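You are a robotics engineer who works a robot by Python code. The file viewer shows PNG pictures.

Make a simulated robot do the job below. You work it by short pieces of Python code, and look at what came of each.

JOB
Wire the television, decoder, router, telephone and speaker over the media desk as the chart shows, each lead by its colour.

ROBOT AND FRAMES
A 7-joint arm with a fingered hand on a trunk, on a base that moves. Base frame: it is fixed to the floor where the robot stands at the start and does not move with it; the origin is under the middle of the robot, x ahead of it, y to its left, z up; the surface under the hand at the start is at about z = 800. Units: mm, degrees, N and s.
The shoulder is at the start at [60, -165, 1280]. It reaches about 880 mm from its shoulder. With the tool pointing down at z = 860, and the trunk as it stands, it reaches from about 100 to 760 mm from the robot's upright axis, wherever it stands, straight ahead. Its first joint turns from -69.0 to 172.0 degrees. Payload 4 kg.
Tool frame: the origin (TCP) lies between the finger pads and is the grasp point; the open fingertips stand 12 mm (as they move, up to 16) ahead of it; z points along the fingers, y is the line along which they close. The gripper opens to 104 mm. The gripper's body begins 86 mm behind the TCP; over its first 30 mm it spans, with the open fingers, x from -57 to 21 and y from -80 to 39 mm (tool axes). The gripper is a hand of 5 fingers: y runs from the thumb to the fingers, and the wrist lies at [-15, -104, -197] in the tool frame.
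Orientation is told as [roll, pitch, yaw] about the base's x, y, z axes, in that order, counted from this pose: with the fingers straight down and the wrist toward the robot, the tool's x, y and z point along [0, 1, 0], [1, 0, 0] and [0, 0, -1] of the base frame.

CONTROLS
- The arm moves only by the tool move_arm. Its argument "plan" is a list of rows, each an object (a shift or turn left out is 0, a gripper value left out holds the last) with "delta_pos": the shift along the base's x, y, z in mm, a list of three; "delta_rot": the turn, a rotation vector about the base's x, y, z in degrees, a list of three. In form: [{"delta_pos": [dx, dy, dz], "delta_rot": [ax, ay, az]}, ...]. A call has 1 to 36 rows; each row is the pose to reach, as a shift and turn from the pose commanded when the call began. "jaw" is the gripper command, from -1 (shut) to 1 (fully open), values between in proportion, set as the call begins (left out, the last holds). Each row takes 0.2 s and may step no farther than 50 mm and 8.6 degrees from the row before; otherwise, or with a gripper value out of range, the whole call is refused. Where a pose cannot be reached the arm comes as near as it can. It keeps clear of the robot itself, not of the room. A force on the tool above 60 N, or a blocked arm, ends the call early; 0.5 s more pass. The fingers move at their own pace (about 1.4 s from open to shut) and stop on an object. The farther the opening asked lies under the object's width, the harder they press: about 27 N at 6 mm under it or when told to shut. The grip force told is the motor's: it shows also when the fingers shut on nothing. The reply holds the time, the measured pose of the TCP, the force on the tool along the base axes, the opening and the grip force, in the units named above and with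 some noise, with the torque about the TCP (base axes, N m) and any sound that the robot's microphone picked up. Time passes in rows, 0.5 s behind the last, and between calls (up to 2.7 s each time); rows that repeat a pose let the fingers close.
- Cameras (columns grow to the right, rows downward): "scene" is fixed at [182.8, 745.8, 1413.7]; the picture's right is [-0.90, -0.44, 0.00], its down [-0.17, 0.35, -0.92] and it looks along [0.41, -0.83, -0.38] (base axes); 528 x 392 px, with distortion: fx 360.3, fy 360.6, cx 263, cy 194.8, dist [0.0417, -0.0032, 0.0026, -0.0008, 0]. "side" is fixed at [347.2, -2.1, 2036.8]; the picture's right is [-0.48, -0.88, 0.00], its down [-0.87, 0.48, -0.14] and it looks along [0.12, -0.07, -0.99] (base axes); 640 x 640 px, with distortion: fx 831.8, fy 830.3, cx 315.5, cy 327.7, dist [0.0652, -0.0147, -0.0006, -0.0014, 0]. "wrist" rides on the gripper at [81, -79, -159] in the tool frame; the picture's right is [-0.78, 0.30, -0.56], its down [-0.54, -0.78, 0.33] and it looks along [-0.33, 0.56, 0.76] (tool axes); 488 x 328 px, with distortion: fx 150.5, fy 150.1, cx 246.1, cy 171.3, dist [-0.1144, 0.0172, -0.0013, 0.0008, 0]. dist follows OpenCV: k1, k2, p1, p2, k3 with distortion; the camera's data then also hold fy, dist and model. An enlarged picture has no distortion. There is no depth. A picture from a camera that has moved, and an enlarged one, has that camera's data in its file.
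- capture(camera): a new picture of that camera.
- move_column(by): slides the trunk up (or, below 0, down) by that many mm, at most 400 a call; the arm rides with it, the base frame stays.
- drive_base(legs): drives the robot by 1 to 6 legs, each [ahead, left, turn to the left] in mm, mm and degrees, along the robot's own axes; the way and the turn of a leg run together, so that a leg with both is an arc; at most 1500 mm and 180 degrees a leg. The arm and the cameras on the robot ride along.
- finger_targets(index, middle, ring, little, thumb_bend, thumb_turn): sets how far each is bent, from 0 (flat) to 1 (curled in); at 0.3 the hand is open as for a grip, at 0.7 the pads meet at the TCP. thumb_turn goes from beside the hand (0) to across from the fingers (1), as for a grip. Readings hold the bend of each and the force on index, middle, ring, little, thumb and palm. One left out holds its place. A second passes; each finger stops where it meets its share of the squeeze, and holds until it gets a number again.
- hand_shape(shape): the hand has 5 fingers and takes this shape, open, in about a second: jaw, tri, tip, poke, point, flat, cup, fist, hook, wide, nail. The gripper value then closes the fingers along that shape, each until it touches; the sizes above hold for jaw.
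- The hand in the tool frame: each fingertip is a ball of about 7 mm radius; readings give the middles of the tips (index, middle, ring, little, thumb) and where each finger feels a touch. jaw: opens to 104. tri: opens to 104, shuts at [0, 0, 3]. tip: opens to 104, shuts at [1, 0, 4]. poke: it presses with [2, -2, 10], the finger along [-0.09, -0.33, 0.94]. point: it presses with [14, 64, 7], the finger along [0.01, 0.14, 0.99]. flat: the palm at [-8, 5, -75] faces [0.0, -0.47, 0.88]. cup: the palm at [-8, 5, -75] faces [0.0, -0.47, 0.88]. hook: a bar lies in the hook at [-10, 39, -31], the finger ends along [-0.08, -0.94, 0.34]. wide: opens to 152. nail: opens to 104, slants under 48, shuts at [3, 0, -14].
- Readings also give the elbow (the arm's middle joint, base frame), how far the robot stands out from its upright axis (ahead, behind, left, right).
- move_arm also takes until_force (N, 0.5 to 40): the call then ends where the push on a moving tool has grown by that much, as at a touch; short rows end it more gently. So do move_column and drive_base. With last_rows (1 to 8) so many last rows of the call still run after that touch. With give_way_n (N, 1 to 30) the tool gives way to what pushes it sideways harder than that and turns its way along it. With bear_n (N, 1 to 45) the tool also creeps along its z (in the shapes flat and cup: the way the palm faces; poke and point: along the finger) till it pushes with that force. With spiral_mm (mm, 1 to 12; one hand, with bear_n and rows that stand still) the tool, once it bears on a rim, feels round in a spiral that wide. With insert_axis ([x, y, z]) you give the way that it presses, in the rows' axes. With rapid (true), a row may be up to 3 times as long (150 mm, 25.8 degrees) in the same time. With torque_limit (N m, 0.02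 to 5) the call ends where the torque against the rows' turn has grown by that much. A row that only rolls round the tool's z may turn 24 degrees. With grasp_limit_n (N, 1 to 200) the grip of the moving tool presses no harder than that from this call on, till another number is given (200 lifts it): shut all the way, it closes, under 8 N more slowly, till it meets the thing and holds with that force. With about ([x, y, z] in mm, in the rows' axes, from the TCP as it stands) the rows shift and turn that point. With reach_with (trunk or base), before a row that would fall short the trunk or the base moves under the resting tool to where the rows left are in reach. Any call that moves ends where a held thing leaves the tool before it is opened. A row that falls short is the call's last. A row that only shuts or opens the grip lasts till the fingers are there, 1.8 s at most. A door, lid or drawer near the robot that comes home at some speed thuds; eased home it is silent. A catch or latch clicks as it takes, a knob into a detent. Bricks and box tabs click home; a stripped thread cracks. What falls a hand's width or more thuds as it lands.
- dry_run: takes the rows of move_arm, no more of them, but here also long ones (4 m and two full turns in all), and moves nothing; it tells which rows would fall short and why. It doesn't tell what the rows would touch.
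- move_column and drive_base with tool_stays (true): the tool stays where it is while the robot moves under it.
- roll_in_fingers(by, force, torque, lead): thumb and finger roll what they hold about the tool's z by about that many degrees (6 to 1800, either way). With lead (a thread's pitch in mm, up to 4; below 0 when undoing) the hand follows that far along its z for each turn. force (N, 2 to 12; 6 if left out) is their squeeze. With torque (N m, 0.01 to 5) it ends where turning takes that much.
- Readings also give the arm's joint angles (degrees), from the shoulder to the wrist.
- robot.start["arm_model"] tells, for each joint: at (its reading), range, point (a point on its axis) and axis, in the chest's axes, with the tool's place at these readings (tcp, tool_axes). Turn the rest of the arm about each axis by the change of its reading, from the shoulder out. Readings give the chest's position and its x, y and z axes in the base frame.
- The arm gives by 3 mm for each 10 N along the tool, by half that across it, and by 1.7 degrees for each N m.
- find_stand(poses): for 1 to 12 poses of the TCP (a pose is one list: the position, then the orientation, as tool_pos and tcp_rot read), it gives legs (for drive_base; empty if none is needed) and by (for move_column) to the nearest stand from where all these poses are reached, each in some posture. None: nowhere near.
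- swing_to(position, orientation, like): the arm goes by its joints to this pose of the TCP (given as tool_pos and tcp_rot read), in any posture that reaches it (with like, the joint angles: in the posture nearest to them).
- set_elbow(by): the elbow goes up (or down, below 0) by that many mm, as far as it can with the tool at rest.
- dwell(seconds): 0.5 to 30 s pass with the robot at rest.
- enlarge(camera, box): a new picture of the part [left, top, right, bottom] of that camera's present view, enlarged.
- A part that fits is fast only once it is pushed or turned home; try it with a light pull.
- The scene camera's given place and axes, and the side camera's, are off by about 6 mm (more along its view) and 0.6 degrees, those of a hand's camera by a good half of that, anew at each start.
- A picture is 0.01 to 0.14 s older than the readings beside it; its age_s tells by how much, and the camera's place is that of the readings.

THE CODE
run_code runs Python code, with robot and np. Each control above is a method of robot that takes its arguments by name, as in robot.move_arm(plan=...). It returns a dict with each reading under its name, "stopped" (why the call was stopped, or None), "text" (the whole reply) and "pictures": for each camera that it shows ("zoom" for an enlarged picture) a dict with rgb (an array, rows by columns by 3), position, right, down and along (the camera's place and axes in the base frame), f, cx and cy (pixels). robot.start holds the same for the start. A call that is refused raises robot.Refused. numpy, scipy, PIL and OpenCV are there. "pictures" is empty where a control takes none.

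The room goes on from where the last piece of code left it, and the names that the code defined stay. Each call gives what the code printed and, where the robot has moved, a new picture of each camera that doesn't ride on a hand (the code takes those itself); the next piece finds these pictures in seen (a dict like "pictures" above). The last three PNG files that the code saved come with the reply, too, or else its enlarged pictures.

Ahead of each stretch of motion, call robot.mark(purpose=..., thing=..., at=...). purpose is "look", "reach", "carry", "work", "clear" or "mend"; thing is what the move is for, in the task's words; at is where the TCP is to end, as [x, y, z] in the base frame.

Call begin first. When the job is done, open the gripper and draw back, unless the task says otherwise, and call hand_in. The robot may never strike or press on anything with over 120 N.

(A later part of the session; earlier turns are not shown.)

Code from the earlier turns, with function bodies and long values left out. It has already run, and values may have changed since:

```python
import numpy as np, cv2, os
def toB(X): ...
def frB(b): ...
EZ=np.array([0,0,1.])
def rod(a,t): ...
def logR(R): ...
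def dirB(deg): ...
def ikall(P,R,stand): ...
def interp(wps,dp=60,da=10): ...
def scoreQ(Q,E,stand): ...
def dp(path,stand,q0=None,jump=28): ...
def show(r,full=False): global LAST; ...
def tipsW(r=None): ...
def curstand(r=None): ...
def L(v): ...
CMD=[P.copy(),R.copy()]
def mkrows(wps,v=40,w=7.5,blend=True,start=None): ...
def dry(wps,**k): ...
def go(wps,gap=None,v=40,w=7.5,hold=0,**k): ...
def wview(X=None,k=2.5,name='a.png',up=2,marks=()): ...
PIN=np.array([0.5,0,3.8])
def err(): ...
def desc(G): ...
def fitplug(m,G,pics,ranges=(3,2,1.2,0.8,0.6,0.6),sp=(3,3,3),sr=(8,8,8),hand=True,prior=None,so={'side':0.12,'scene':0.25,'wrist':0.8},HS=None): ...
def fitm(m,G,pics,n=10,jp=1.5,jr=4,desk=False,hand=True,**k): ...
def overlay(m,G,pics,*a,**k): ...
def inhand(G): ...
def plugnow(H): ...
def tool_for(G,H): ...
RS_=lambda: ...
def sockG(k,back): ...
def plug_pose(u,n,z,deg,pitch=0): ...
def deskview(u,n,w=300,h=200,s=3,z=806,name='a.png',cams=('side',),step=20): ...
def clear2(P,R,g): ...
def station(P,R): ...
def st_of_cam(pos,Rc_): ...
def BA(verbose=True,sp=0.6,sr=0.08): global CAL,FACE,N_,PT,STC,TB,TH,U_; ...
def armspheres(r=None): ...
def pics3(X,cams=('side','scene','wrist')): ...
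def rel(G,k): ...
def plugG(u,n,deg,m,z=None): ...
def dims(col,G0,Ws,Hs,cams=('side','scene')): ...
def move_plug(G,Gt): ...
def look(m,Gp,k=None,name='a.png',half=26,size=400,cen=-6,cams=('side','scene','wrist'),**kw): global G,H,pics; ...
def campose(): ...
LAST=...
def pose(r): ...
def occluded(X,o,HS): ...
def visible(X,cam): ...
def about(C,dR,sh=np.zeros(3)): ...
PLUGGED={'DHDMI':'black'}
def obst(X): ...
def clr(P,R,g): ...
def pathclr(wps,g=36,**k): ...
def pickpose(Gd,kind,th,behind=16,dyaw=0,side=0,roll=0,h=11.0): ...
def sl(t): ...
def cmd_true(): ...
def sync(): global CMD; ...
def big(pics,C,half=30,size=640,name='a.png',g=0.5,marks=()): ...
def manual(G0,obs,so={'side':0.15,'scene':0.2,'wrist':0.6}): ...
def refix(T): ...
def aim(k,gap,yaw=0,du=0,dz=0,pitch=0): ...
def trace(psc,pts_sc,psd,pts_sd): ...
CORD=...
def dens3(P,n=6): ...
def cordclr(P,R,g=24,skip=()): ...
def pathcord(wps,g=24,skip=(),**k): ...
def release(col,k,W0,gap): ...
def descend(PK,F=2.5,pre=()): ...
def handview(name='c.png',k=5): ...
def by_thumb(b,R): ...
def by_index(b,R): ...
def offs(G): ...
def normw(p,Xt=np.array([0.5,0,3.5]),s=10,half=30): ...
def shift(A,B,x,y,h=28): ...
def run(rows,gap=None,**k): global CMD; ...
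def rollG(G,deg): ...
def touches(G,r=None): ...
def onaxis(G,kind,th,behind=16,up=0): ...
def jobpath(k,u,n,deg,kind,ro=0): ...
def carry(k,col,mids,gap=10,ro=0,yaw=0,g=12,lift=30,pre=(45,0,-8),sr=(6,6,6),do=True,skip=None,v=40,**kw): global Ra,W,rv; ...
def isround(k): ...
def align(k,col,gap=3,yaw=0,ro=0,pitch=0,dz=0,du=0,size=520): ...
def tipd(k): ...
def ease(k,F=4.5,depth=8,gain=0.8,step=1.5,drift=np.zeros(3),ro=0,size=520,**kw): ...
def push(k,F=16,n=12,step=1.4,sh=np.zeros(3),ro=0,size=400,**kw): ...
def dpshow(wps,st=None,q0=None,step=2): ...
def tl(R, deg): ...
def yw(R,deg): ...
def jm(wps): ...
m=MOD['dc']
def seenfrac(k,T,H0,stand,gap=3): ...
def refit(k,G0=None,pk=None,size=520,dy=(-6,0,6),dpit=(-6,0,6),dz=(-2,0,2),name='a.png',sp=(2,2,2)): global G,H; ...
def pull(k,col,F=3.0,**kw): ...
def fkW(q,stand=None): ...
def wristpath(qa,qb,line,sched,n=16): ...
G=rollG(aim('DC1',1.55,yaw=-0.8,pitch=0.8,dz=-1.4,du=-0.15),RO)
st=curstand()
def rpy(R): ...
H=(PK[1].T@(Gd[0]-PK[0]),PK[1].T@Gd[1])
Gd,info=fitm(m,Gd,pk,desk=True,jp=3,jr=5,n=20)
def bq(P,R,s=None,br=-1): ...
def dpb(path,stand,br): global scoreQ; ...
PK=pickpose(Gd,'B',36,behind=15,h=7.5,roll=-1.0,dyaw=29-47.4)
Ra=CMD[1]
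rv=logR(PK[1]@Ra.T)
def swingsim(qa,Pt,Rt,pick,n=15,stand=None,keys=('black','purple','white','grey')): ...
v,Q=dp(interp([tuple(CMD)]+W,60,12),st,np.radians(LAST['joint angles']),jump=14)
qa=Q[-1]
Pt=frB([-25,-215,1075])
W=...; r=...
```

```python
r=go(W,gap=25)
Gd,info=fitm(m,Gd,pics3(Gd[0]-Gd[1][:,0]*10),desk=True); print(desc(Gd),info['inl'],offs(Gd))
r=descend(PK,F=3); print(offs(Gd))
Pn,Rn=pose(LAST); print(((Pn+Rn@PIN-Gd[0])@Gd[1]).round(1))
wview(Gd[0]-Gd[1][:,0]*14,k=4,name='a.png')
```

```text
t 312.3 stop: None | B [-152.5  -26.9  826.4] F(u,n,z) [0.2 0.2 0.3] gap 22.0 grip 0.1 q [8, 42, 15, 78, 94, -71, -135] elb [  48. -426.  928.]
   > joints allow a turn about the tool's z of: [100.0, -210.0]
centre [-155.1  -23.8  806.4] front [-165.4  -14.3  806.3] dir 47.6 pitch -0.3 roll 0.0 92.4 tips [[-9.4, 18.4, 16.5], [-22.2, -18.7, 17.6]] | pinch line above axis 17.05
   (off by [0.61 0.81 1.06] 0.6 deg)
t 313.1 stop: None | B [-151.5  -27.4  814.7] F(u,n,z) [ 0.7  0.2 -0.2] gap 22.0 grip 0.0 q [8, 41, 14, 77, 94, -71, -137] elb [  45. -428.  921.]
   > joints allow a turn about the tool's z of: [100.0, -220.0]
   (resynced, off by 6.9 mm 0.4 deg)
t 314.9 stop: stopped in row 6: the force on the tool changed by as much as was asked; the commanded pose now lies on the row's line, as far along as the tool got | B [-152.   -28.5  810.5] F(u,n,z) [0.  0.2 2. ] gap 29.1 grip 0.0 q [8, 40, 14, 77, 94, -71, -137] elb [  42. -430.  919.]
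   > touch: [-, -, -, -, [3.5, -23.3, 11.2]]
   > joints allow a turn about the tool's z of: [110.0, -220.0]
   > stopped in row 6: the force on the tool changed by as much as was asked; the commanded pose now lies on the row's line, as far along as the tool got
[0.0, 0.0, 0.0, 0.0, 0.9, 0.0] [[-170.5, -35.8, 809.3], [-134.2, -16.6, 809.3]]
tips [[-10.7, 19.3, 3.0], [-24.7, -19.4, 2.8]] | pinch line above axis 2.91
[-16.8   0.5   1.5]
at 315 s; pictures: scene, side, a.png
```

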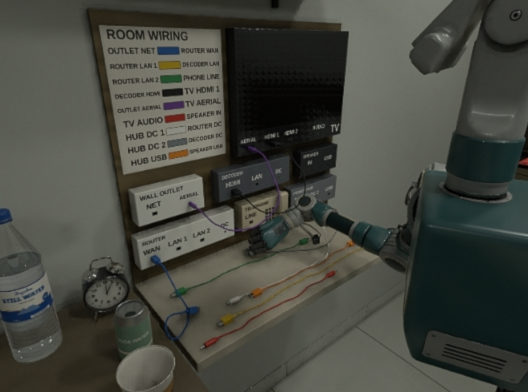

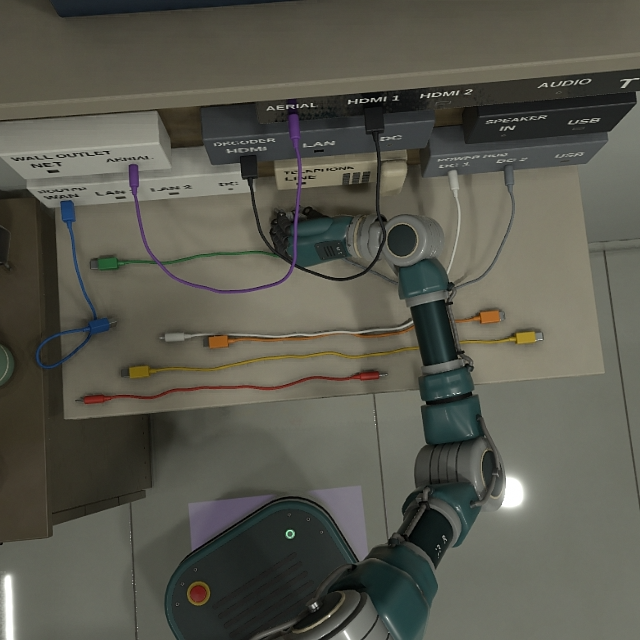

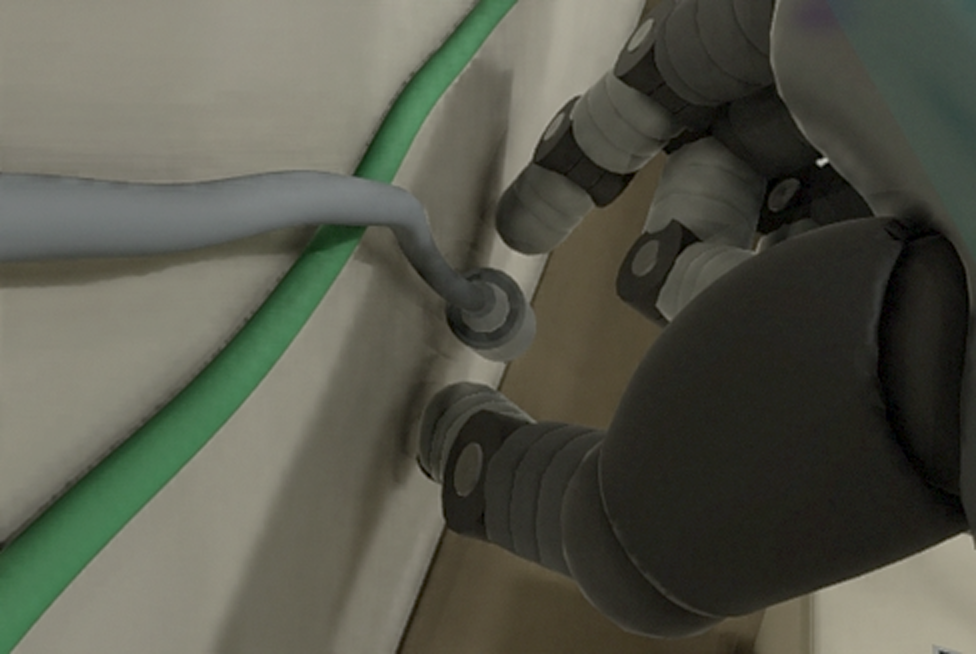

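```python
fh=dirB(29); T=about(tipsW()[4],rod(fh,np.radians(-1.5)),-EZ*1.8+fh*1.0)
print(toB(T[0]+T[1]@np.array([0.5,18,4]))-toB(CMD[0]+CMD[1]@np.array([0.5,18,4])))
r=run([T]*6,gap=0,grasp_limit_n=9); print(r['finger forces'])
Gq=plugG(-154,-26,38,m); look(m,Gq,None,'b.png',sr=(0.1,8,8),sp=(3,3,1),size=400,n=25,jr=8); print(offs(G),touches(G))
```

```text
[-0.45  0.9  -2.83]
   (off by [-0.39 -1.6   2.26] 0.5 deg)
t 316.6 stop: None | B [-153.1  -28.9  810.4] F(u,n,z) [-1.9 -0.9  5.9] gap 7.2 grip 9.2 q [8, 40, 14, 78, 94, -70, -137] elb [  43. -429.  920.]
   > mean force: [-0.51, 1.78, 5.8]
   > touch: [[0.7, 11.4, 9.6], -, -, -, [0.7, -5.0, 2.5]]
   > joints allow a turn about the tool's z of: [110.0, -220.0]
[13.8, 0.1, 0.1, 0.0, 7.6, 0.0]
centre [-156.6  -26.6  806.1] front [-164.3  -14.9  806.3] dir 33.3 pitch 0.6 roll 0.0 {'sd': array([0.21, 0.19, 0.27, 0.1 , 0.57, 0.75]), 'inl': 78.8, 'n': 180, 'off': [[0.0, -0.0], [-0.0, 0.1], [0.2, -0.2]], 'next': [78.4, 76.3, 76.2]}
tips [[-12.6, 10.0, 0.8], [-18.1, -12.7, 2.1]] | pinch line above axis 1.41 [[-9.8, 9.1, -2.0], [-16.6, -6.8, 2.3]]
at 317 s; pictures: scene, side, b.png
```

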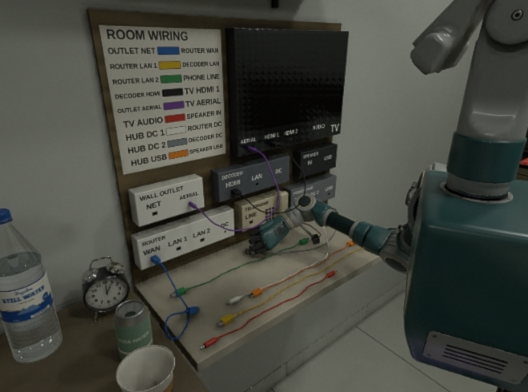

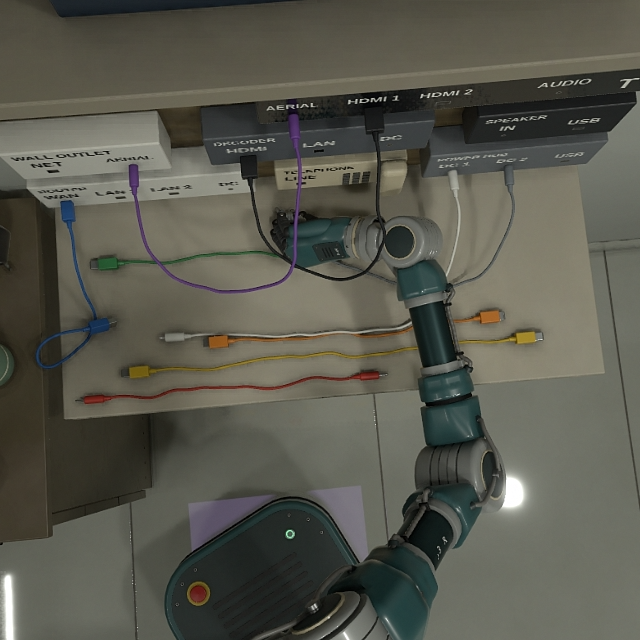

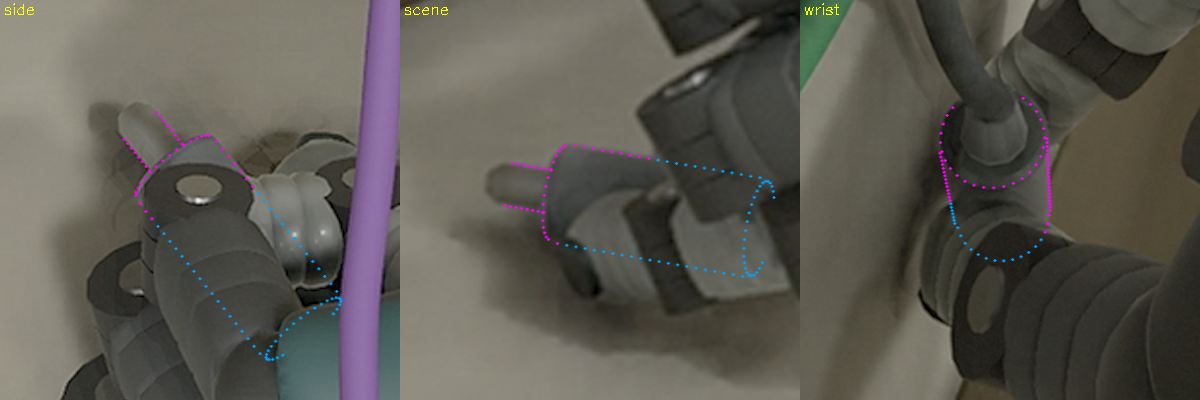

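```python
RO=20
mids=[((-105,-115,835),0.05),((5,-180,900),0.5)]
carry('DDC','grey',mids,gap=6,ro=RO,lift=12,pre=(55,14,-15),skip=('grey','blue'),v=46,do=False)
```

```text
turn 39 [36.4, 65.9, 94.6, 107.1, 115.7, 130.2, 118.6, 100.0, 72.8, 53.2, 30.4, 18.4]
{'black': [38, 33, 37, 42, 48, 53, 50, 28, 25, 18, 14, 14], 'purple': [114, 101, 100, 111, 129, 147, 147, 130, 120, 114, 107, 104], 'white': [27, 18, 40, 60, 71, 69, 81, 94, 108, 124, 131, 135]}
margin 32.7 [-25.  58.  46.  97. 110. -48. -97.]
12 rows: every row is in reach
at 317 s; pictures: scene, side
```

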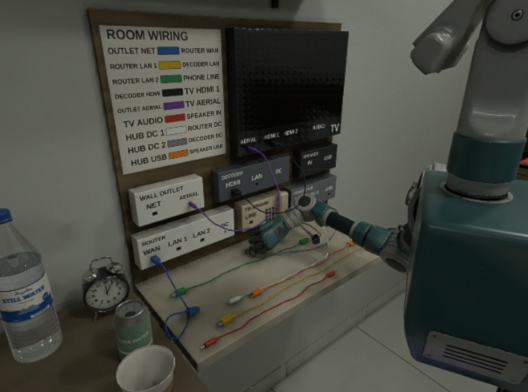

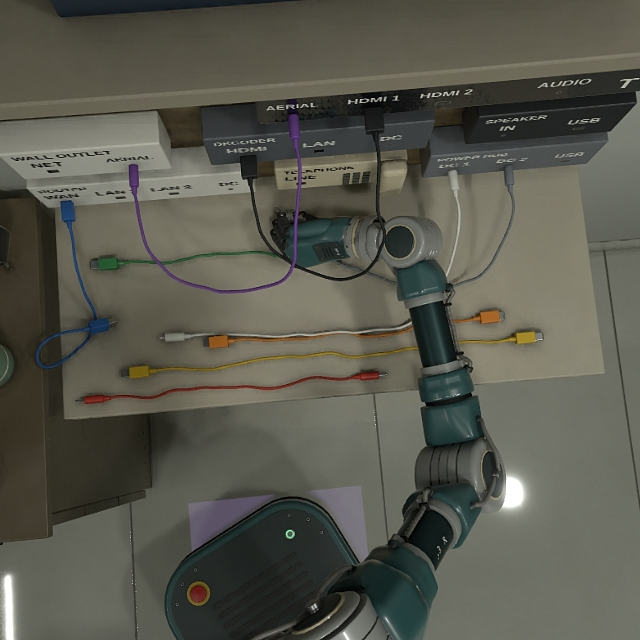

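```python
carry('DDC','grey',mids,gap=6,ro=RO,lift=18,pre=(55,14,-15),skip=('grey','blue'),v=42,sr=(0.1,8,8))
```

```text
turn 39 [28.2, 57.0, 85.5, 103.4, 110.5, 123.4, 128.3, 113.9, 93.0, 69.5, 52.1, 29.4, 18.4]
{'black': [36, 31, 35, 39, 45, 50, 58, 44, 25, 26, 17, 14, 14], 'purple': [113, 101, 98, 106, 120, 139, 152, 143, 127, 119, 113, 107, 104], 'white': [34, 21, 31, 57, 66, 69, 73, 85, 97, 111, 125, 131, 135]}
margin 32.7 [-25.  58.  46.  97. 110. -48. -97.]
13 rows: every row is in reach
   (off by [ 0.85 -0.43  0.09] 0.6 deg)
t 319.7 stop: None | B [  -9.8  -33.3 1018.3] F(u,n,z) [-0.1  0.1 -0.8] gap 7.3 grip 4.0 q [-15, 53, 46, 97, 101, -57, -93] elb [ 131. -483.  981.]
   > touch: [[0.7, 6.8, 4.8], -, -, -, [1.2, -6.3, 3.3]]
   > joints allow a turn about the tool's z of: [360.0, -310.0]
[5.6, 0.0, 0.1, 0.0, 5.4, 0.1]
tip du 2.27 dn -6.07 dz -0.79 | yaw -0.2 pitch 2.7 roll 20.1 {'sd': array([0.24, 0.26, 0.34, 0.1 , 0.72, 0.7 ]), 'inl': 77.7, 'n': 177, 'off': [[0.0, 0.0], [-0.0, 0.0], [0.0, 0.2]], 'next': [76.4, 68.7, 51.5]}
tips [[-14.6, 11.2, 3.1], [-17.5, -12.2, 4.0]] | pinch line above axis 3.52 [[-14.2, 6.8, 2.2], [-16.7, -6.2, 2.9]]
at 320 s; pictures: scene, side, a.png
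```

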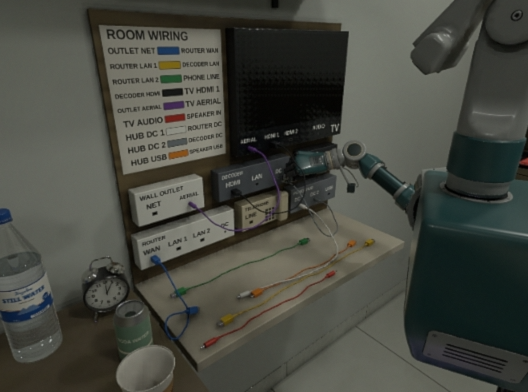

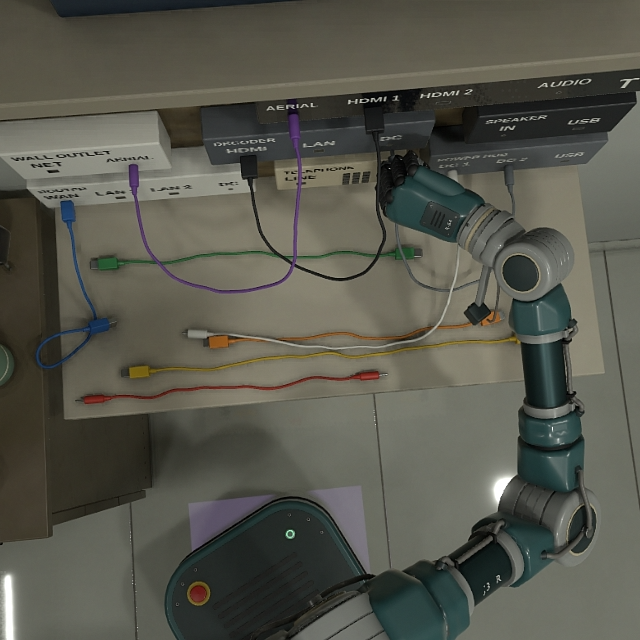

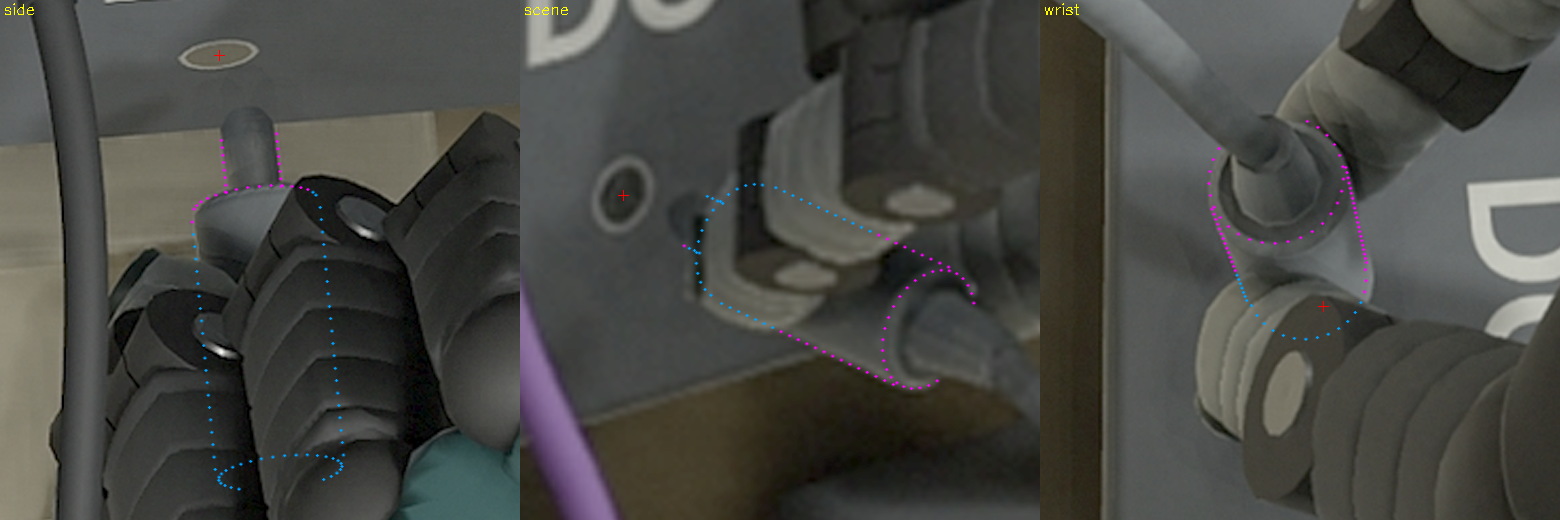

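```python
T=move_plug(G,rollG(aim('DDC',1.2,pitch=-1.0,dz=0.2),RO))
robot.mark(purpose='work',thing='grey plug into decoder DC',at=L(T[0]+N_*10))
r=run([T],grasp_limit_n=8); look(m,plugnow(H),'DDC','a.png',sr=(0.1,3,3),sp=(1.5,1.5,1.5),size=520); print(r['finger forces'],offs(G),touches(G))
```

```text
t 320.6 stop: None | B [ -12.7  -27.8 1021.4] F(u,n,z) [1.3 0.1 0. ] gap 6.4 grip 3.8 q [-14, 57, 44, 96, 101, -57, -88] elb [ 138. -472.  999.]
   > touch: [[1.0, 5.5, 4.9], -, -, -, [2.1, -7.0, 3.9]]
   > joints allow a turn about the tool's z of: [360.0, -320.0]
tip du 0.42 dn -0.70 dz 1.78 | yaw -1.9 pitch 1.0 roll 20.0 {'sd': array([0.45, 0.29, 0.31, 0.1 , 0.59, 0.73]), 'inl': 63.0, 'n': 157, 'off': [[0.0, -0.0], [-0.0, 0.1], [0.6, 0.1]], 'next': [62.7, 62.7, 62.6]}
[4.2, 0.1, 0.0, 0.1, 4.1, 0.0] tips [[-14.1, 10.7, 1.4], [-16.8, -13.5, 3.5]] | pinch line above axis 2.29 [[-14.6, 5.6, 1.5], [-16.9, -6.8, 1.5]]
at 321 s; pictures: scene, side, a.png
```

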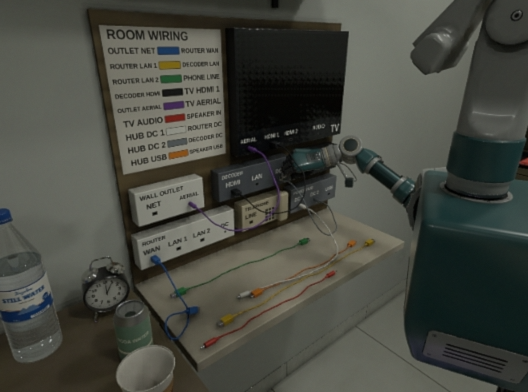

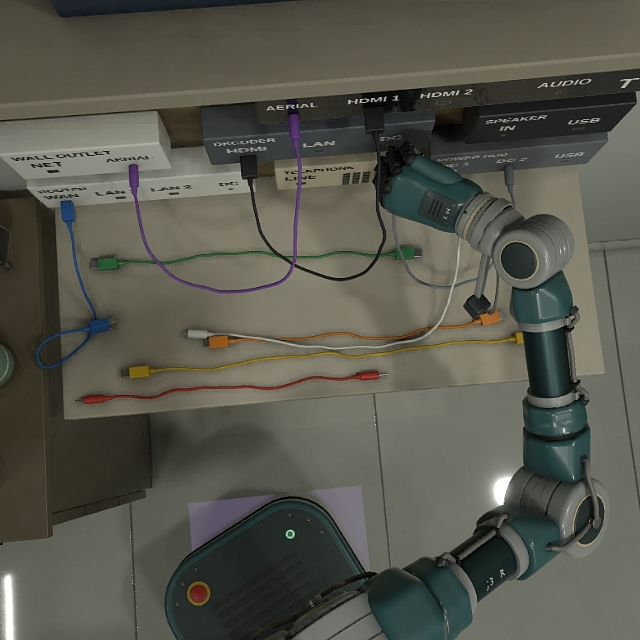

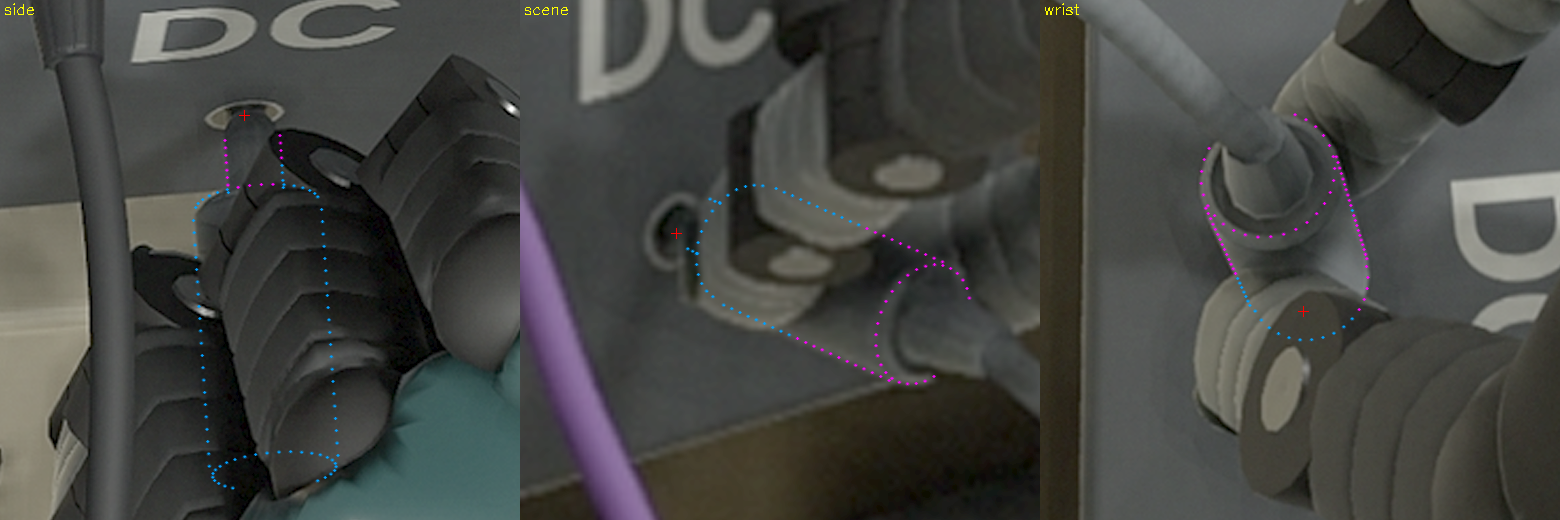

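```python
P,R=CMD; sh=-EZ*1.0-U_*0.1
r=run([(P+sh+N_*0.6,R)]+[(P+sh+N_*(0.6+1.3*i),R) for i in range(1,7)],until_force=4.5,grasp_limit_n=12); print(r['finger forces'])
look(m,plugnow(H),'DDC','a.png',sr=(0.1,5,5),sp=(2,1.2,1.2),size=520); print(offs(G),touches(G))
```

```text
(resynced, off by 3.6 mm 0.4 deg)
t 323.0 stop: stopped in row 7: the force on the tool changed by as much as was asked; the commanded pose now lies on the row's line, as far along as the tool got | B [ -13.2  -22.8 1019.8] F(u,n,z) [-1.3 -1.9  0.4] gap 6.4 grip 11.9 q [-13, 57, 43, 95, 101, -57, -89] elb [ 141. -468.  998.]
   > touch: [[0.4, 5.7, 4.4], -, -, -, [2.0, -6.9, 3.0]]
   > joints allow a turn about the tool's z of: [360.0, -320.0]
   > stopped in row 7: the force on the tool changed by as much as was asked; the commanded pose now lies on the row's line, as far along as the tool got
[12.1, 0.0, 0.0, 0.0, 10.9, 0.0]
tip du 0.18 dn 3.83 dz -0.54 | yaw -0.3 pitch 1.0 roll 20.0 {'sd': array([0.49, 0.37, 0.32, 0.1 , 0.67, 0.92]), 'inl': 60.8, 'n': 138, 'off': [[0.0, 0.0], [-0.0, -0.0], [-0.1, 0.1]], 'next': [60.6, 60.5, 60.2]}
tips [[-14.7, 11.1, 2.2], [-17.3, -10.7, 3.7]] | pinch line above axis 2.98 [[-14.1, 7.0, 2.6], [-17.3, -5.4, 2.5]]
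at 323 s; pictures: scene, side, a.png
```

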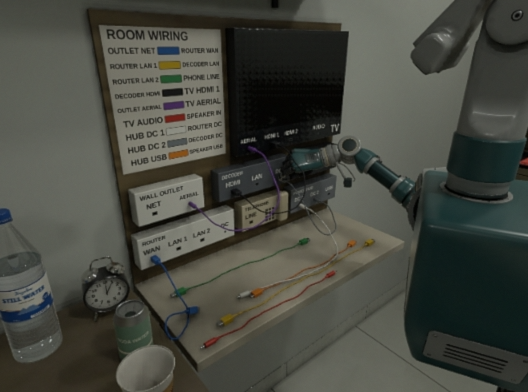

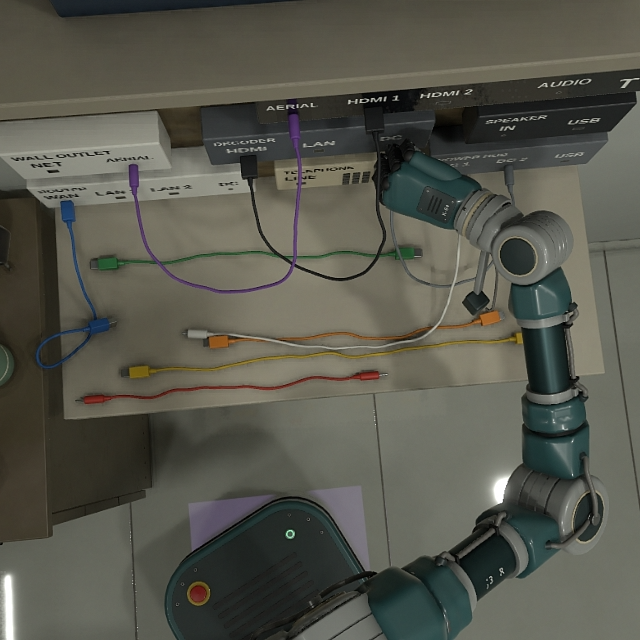

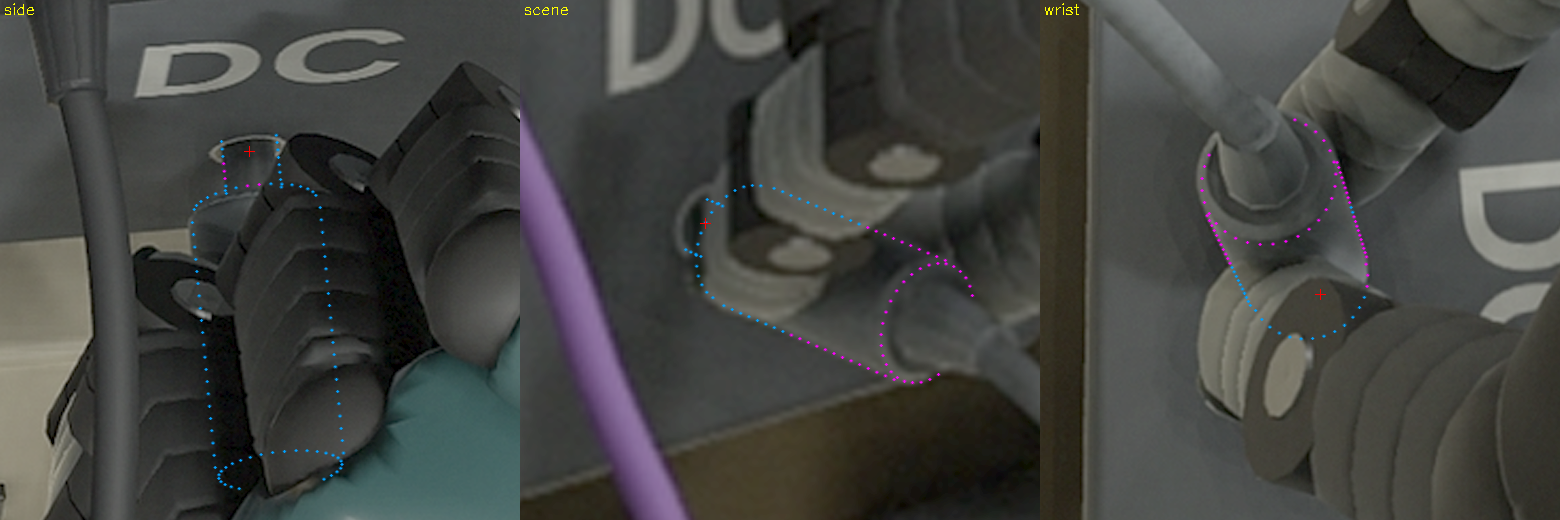

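```python
P,R=CMD; sh=EZ*0.8
r=run([(P+sh*(0.5+0.12*i)+N_*2.2*i,R) for i in range(1,8)],until_force=14,grasp_limit_n=16); print(r['finger forces'])
look(m,rollG(aim('DDC',-8.7),RO) if 'snap' in r['text'] else plugnow(H),'DDC','a.png',sr=(0.1,4,4),sp=(1.5,0.8,0.8),size=400); print(offs(G),touches(G))
```

```text
(off by [ 0.19 -7.45  2.48] 0.7 deg)
t 324.9 stop: None | B [ -12.8  -14.9 1023.5] F(u,n,z) [  1.1 -13.7  -0.2] gap 6.3 grip 15.6 q [-10, 59, 40, 92, 102, -57, -90] elb [ 139. -459. 1002.]
   > touch: [[4.3, 4.4, 5.3], -, -, -, [3.9, -6.8, 3.1]]
   > joints allow a turn about the tool's z of: [360.0, -130.0]
   > heard: snap
[16.8, 0.0, 0.0, 0.1, 17.1, 0.0]
tip du -0.12 dn 7.85 dz -0.27 | yaw -0.0 pitch -1.4 roll 20.0 {'sd': array([0.7 , 0.57, 0.31, 0.1 , 0.7 , 1.16]), 'inl': 65.1, 'n': 139, 'off': [[0.0, 0.0], [-0.0, -0.0], [-0.1, -0.1]], 'next': [63.6, 63.4, 63.3]}
tips [[-13.3, 11.2, 2.7], [-14.5, -9.2, 4.3]] | pinch line above axis 3.59 [[-12.3, 6.1, 1.6], [-14.6, -5.0, 3.4]]
at 325 s; pictures: scene, side, a.png
```

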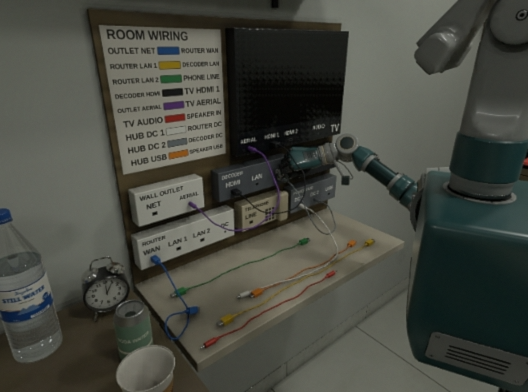

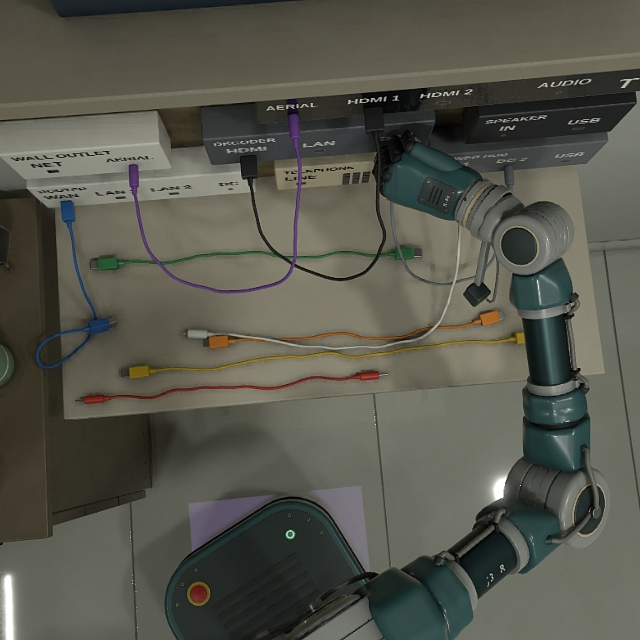

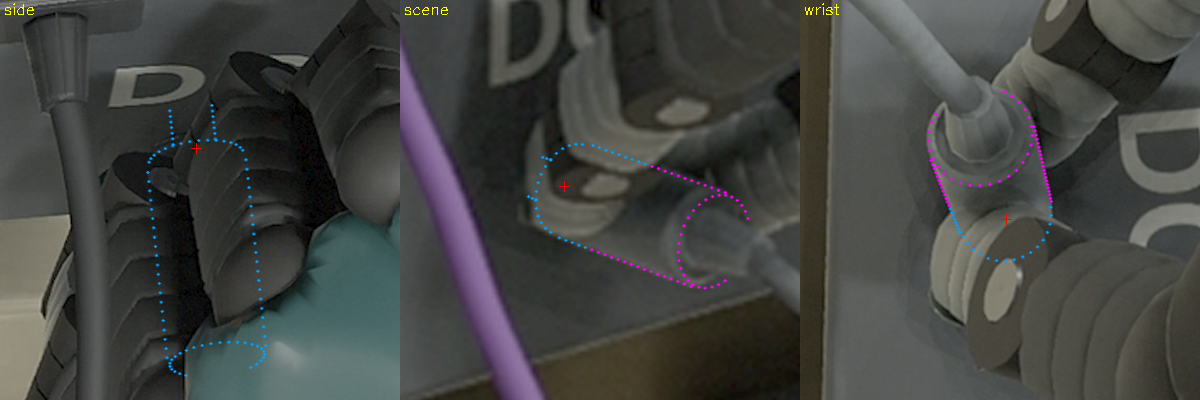

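```python
r=pull('DDC','grey',grasp_limit_n=11); PLUGGED['DDC']='grey'
Pn=pose(LAST)[0]
W0=[(Pn-N_*24+EZ*22+U_*10,CMD[1]),(frB([20,-120,1050]),CMD[1])]
print(pathcord(W0,g=22,skip=('blue','purple','grey','white')))
robot.mark(purpose='clear',thing='grey plug in decoder DC',at=L(W0[-1][0]))
r=run([tuple(CMD)]*2+mkrows(W0,v=22),gap=22); sync()
Gp=aim('DDC',-9); pk=pics3(Gp[0],('side','scene')); G1,info=fitm(m,Gp,pk,sr=(0.1,2,2),sp=(2,.5,.5)); print(rel(G1,'DDC'),info); overlay(m,G1,pk,'b.png',half=26,size=400,cen=-10)
deskview(-230,-205,240,130,s=5,name='a.png',step=10)
```

```text
(off by [ 1.25  2.41 -1.16] 0.5 deg)
t 326.4 stop: None | B [ -11.6  -18.1 1021.6] F(u,n,z) [-2.4  6.3 -2.6] gap 5.3 grip 10.8 q [-12, 57, 42, 94, 101, -57, -89] elb [ 142. -463.  997.]
   > touch: [[1.3, 5.9, 4.3], -, -, -, [0.5, -5.4, 3.0]]
   > joints allow a turn about the tool's z of: [360.0, -320.0]
{'black': [9, 13, 16, 20, 24]}
t 330.8 stop: None | B [  19.9 -120.  1050.1] F(u,n,z) [-0.6  0.3  0.4] gap 21.5 grip 0.1 q [-24, 47, 65, 109, 101, -70, -84] elb [ 139. -531.  966.]
   > joints allow a turn about the tool's z of: [360.0, -140.0]
tip du -0.04 dn 8.52 dz 0.05 | yaw 0.5 pitch -1.5 roll 0.0 {'sd': array([0.21, 0.19, 0.29, 0.1 , 0.64, 0.56]), 'inl': 92.7, 'n': 204, 'off': [[-0.0, 0.0], [0.0, -0.1]], 'next': [92.6, 92.6, 92.5]}
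at 331 s; pictures: scene, side, b.png, a.png
```

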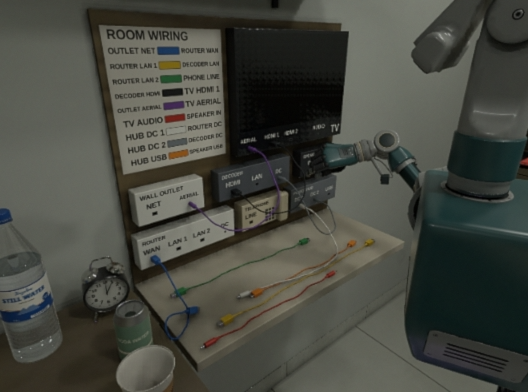

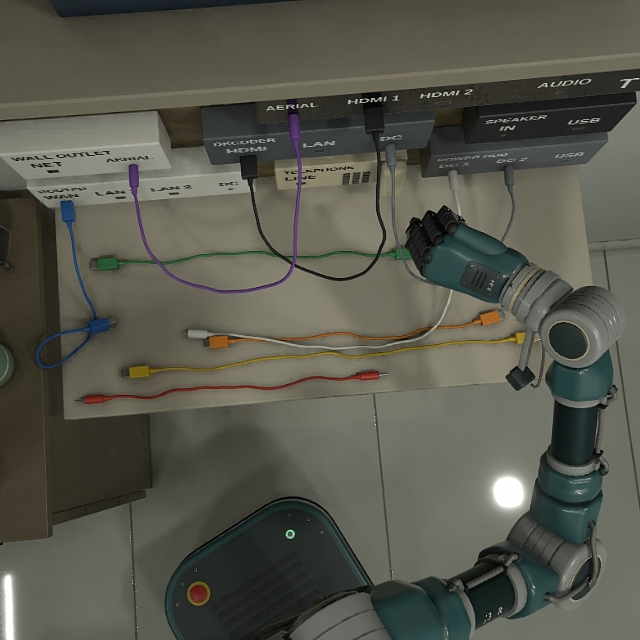

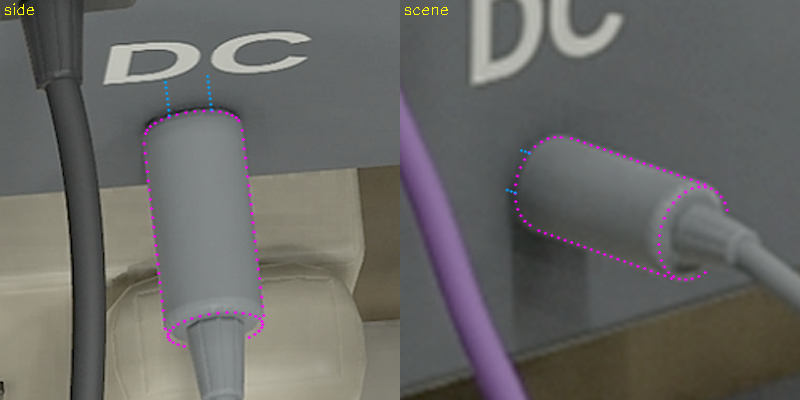

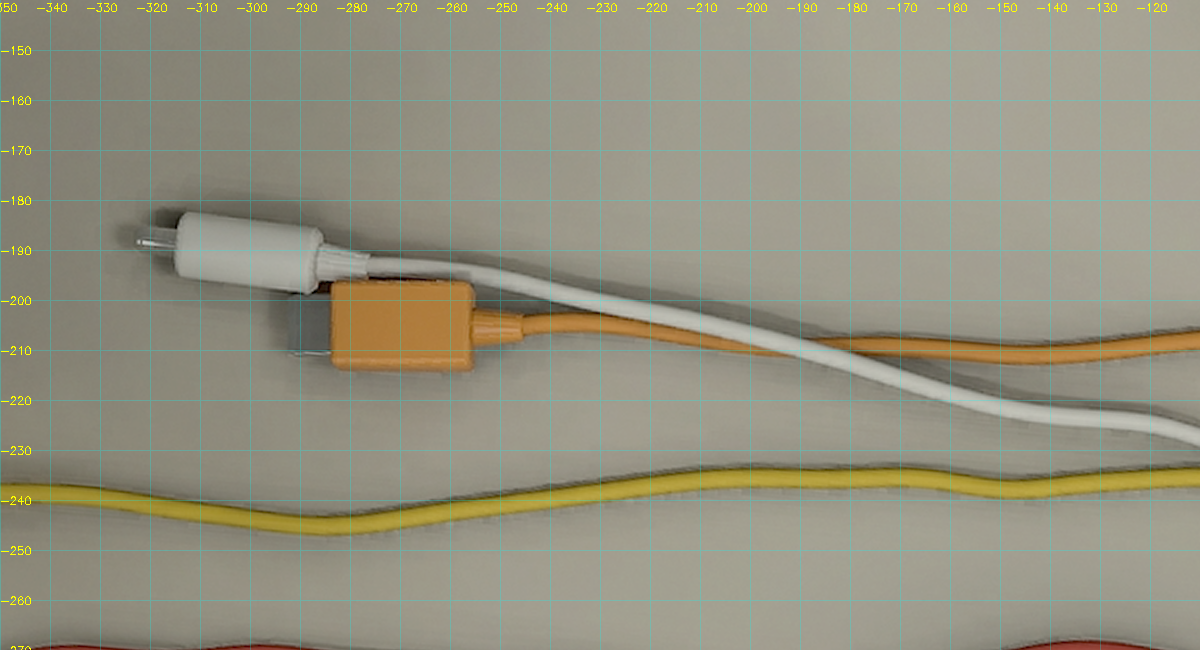

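```python
Gd=plugG(-300,-190.5,83,m); pk=pics3(Gd[0]-Gd[1][:,0]*10,('side','scene')); Gd,info=fitm(m,Gd,pk,desk=True,jp=2,jr=4,n=15); print(desc(Gd),info['inl'])
CORD['grey']=np.array([[-14,-40,1014],[-12,-80,1000],[0,-125,965],[30,-160,915],[75,-170,875],[125,-150,860],[158,-100,872],[166,-40,889.]])
CORD['white']=np.array([[86,-40,889],[86,-90,888],[80,-150,875],[50,-205,835],[0,-232,810],[-100,-230,804],[-190,-208,806],[-275,-193,805.]])
CORD['green']=np.array([[-403,-73,805],[-340,-78,802],[-260,-71,802],[-200,-73,802],[-110,-88,802],[-4,-94,805.]])
st=curstand(); dpl=np.degrees(np.arctan2(-Gd[1][:,0]@U_,Gd[1][:,0]@N_))
for dh in (83,72,65):
    PK=pickpose(Gd,'B',35,behind=14,h=7.5,roll=-1.0,dyaw=dh-dpl); print(dh,clr(*PK,22),cordclr(*PK,skip=('blue',)),bq(*PK),toB(PK[0]+PK[1]@np.array([-15,-104,-197.])).round())
G22=plugG(-300,-190,72,m); PK=pickpose(G22,'B',35,behind=14,h=7.5); H0=(PK[1].T@(G22[0]-PK[0]),PK[1].T@G22[1])
for ro in (0,25,40,55,70):
    T2=tool_for(rollG(aim('RDC',-9),ro),H0); print(ro,clr(*T2,10),cordclr(*T2,skip=('blue','grey','white')),bq(*T2),seenfrac('RDC',tool_for(rollG(aim('RDC',3),ro),H0),H0,st))
```

```text
centre [-300.2 -190.5  806.3] front [-314.1 -188.8  806.4] dir 82.9 pitch 0.2 roll 0.0 151.8
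83 (62.0, 13, 4.8) {'black': (11, 13), 'purple': (49, 13), 'grey': (92, 13), 'white': (18, 4), 'green': (26, 14)} (16, [18, 39, -10, 80, 104, -99, -156]) [-133. -104.  934.]
72 (92.6, 13, 4.8) {'black': (2, 13), 'purple': (48, 13), 'grey': (80, 13), 'white': (14, 10), 'green': (59, 14)} (24, [10, 37, -1, 88, 100, -91, -148]) [-119. -138.  934.]
65 (111.0, 13, 4.8) {'black': (3, 13), 'purple': (50, 13), 'grey': (80, 13), 'white': (11, 10), 'green': (81, 14)} (28, [5, 36, 1, 93, 99, -85, -144]) [-114. -160.  934.]
0 (3.4, 2, 88.1) {'black': (-41, 13), 'purple': (-14, 13), 'green': (94, 1)} (40, [73, 76, -97, 104, 14, -14, 5]) [[13, 7, -1], [-6, -6, -6]]
25 (3.4, 2, 55.3) {'black': (-20, 13), 'purple': (42, 13), 'green': (83, 10)} (46, [61, 78, -94, 98, 86, 21, -55]) [[10, 4, -5], [-4, -8, 3]]
40 (3.4, 2, 33.9) {'black': (12, 9), 'purple': (64, 12), 'green': (75, 10)} (51, [17, 71, -44, 93, 59, 26, -30]) [[12, 7, -6], [-4, -7, 7]]
55 (3.4, 2, 14.5) {'black': (28, 9), 'purple': (75, 12), 'green': (55, 13)} (51, [-2, 41, 0, 87, -11, 28, 26]) [[10, 5, -8], [-3, -6, 8]]
70 (3.4, 2, -5.8) {'black': (40, 3), 'purple': (82, 9), 'green': (27, 13)} (26, [5, 17, 22, 80, 138, -46, -132]) [[8, 2, -6], [-1, -3, 8]]
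at 331 s; pictures: 1014_zoom.png, 1015_zoom.png
```

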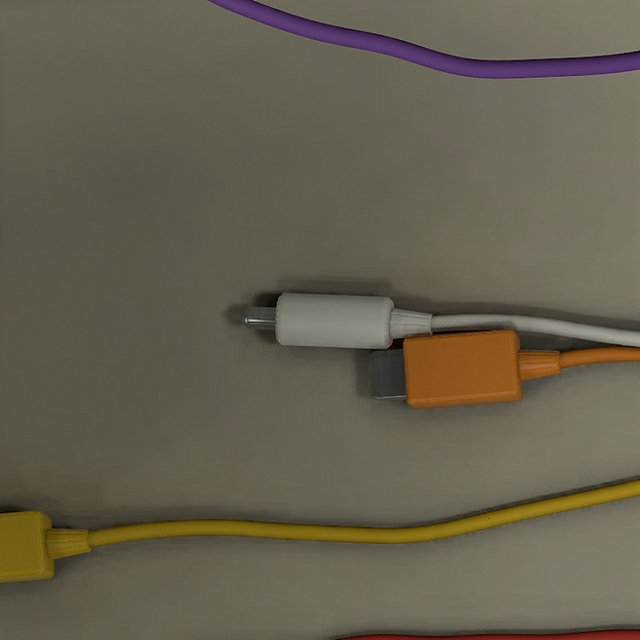

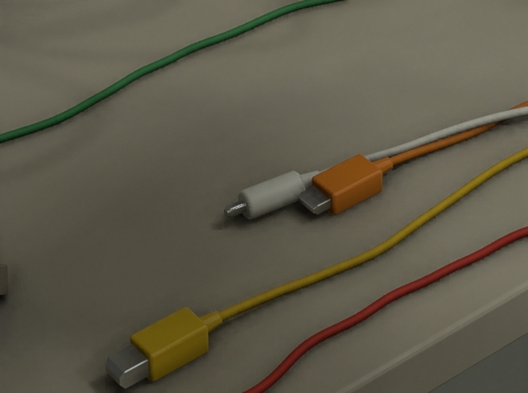

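```python
PK=pickpose(Gd,'B',35,behind=14,h=7.5,roll=-1.0,dyaw=76-dpl)
Ra=CMD[1]; rv=logR(PK[1]@Ra.T); print(np.degrees(np.linalg.norm(rv)))
W=[(frB([0,-235,1020]),sl(0.15)),(frB([-130,-290,895]),sl(0.55)),(frB([-265,-245,832]),sl(0.92)),(PK[0]+EZ*15+dirB(76)*3,PK[1])]
print(pathclr(W,g=22)); pc=pathcord(W,g=22,skip=('blue','green')); print(pc); print([clr(P,R,22)[2] for P,R in mkrows(W)]); dpshow([tuple(CMD)]+W+[PK],step=2)
if dry(W) and min(pc['black'])>-12 and min(pc['grey'])>15 and min(pc['white'])>5:
    robot.mark(purpose='reach',thing='white plug, left end',at=L(PK[0]))
    r=go(W,gap=21)
    Gd,info=fitm(m,Gd,pics3(Gd[0]-Gd[1][:,0]*10),desk=True); print(desc(Gd),info['inl'],offs(Gd))
    wview(Gd[0]-Gd[1][:,0]*14,k=4,name='a.png')
```

```text
82.16531466461416
[80.2, 114.1, 149.8, 174.4, 188.0, 202.3, 221.7, 232.3, 227.9, 206.2, 175.7, 149.0, 127.7, 111.3, 84.1, 72.0]
{'black': [26, 36, 53, 73, 89, 98, 110, 124, 127, 107, 80, 47, 15, -11, -12, -9], 'purple': [124, 126, 135, 138, 136, 135, 137, 141, 138, 128, 116, 88, 64, 44, 35, 33], 'grey': [58, 70, 86, 97, 100, 111, 124, 134, 125, 103, 77, 61, 59, 66, 76, 82], 'white': [152, 151, 153, 156, 152, 140, 120, 101, 85, 71, 57, 41, 21, 12, 17, 25]}
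[99.0, 99.0, 99.0, 99.0, 99.0, 99.0, 99.0, 98.0, 77.1, 62.5, 50.1, 38.3, 28.6, 23.3, 21.1, 19.8]
margin 20.5
[  20. -120. 1050.] [-24.  47.  65. 108. 102. -70. -85.] 36 best 36
[   0. -235. 1020.] [-38.  33.  75. 119. 116. -77. -99.] 25 best 25
[ -87. -272.  937.] [ -42.   32.   56.  121.  120.  -77. -123.] 23 best 23
[-175. -275.  874.] [ -25.   31.   36.  116.  108.  -88. -133.] 27 best 28
[-265. -245.  832.] [  -4.   37.    9.  102.  103.  -91. -143.] 24 best 27
[-297. -191.  810.] [  13.   39.   -6.   85.  104.  -92. -151.] 21 best 21
[-297. -191.  810.] [  13.   39.   -6.   85.  104.  -92. -151.] 21 best 21
16 rows: every row is in reach
at 331 s; pictures: scene, side
```

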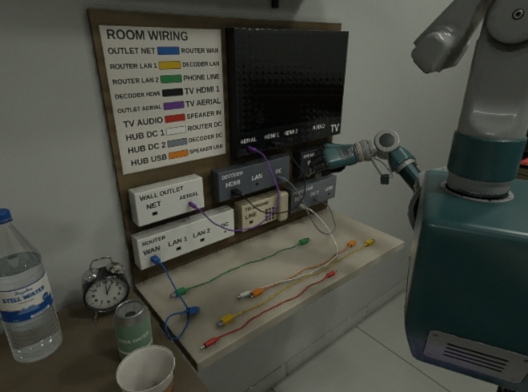

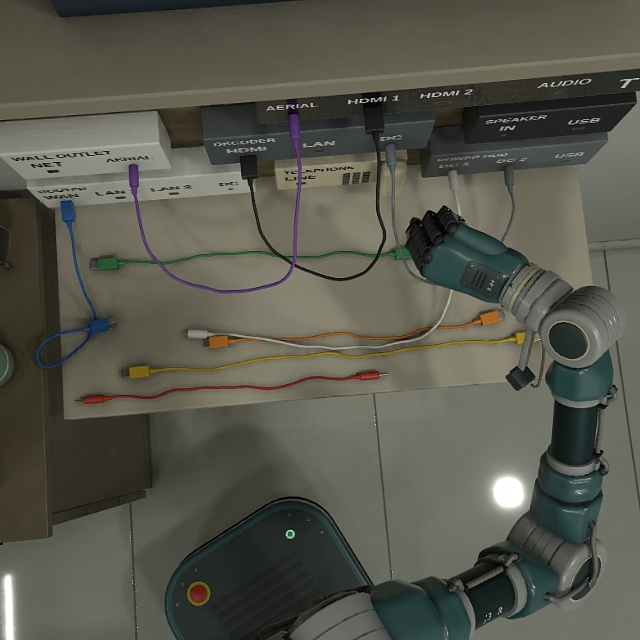

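```python
PKf=pickpose(Gd,'B',31,behind=14,h=7.5,roll=-1.0,dyaw=76-dpl); rv=logR(PKf[1]@Ra.T)
W=[(frB([0,-235,1020]),sl(0.15)),(frB([-130,-290,895]),sl(0.55)),(frB([-265,-245,830]),sl(0.92)),(PKf[0]+EZ*15+dirB(76)*3,PKf[1])]
pc=pathcord(W,g=22,skip=('blue','green')); print(pc); print([clr(P,R,22)[2] for P,R in mkrows(W)])
if dry(W) and min(pc['black'])>-6 and min(pc['white'])>3:
    robot.mark(purpose='reach',thing='white plug, left end',at=L(PK[0]))
    r=go(W,gap=21)
    Gd,info=fitm(m,Gd,pics3(Gd[0]-Gd[1][:,0]*10),desk=True); print(desc(Gd),info['inl'],offs(Gd))
    wview(Gd[0]-Gd[1][:,0]*14,k=4,name='a.png')
```

```text
{'black': [26, 37, 56, 77, 92, 102, 116, 128, 119, 95, 62, 30, 4, 0, 2], 'purple': [124, 127, 135, 137, 136, 135, 140, 143, 135, 124, 102, 78, 57, 45, 42], 'grey': [58, 72, 88, 97, 103, 116, 132, 129, 112, 82, 60, 55, 62, 71, 77], 'white': [152, 151, 154, 155, 150, 132, 111, 92, 76, 61, 39, 10, 12, 16, 24]}
[99.0, 99.0, 99.0, 99.0, 99.0, 99.0, 99.0, 78.5, 58.3, 43.2, 28.9, 16.6, 10.3, 9.3, 9.0]
15 rows: every row is in reach
   (off by [0.91 0.9  0.01] 0.2 deg)
t 334.1 stop: None | B [-299.3 -189.6  824.9] F(u,n,z) [-0.7  0.3 -0.1] gap 21.5 grip 0.0 q [12, 31, 5, 87, 97, -100, -151] elb [ -14. -426.  891.]
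   > joints allow a turn about the tool's z of: [200.0, -30.0]
centre [-300.1 -190.4  806.4] front [-314.1 -188.7  806.4] dir 83.3 pitch 0.2 roll -0.0 103.5 tips [[-9.5, 16.7, 17.0], [-14.6, -20.8, 17.0]] | pinch line above axis 16.99
at 334 s; pictures: scene, side, a.png
```

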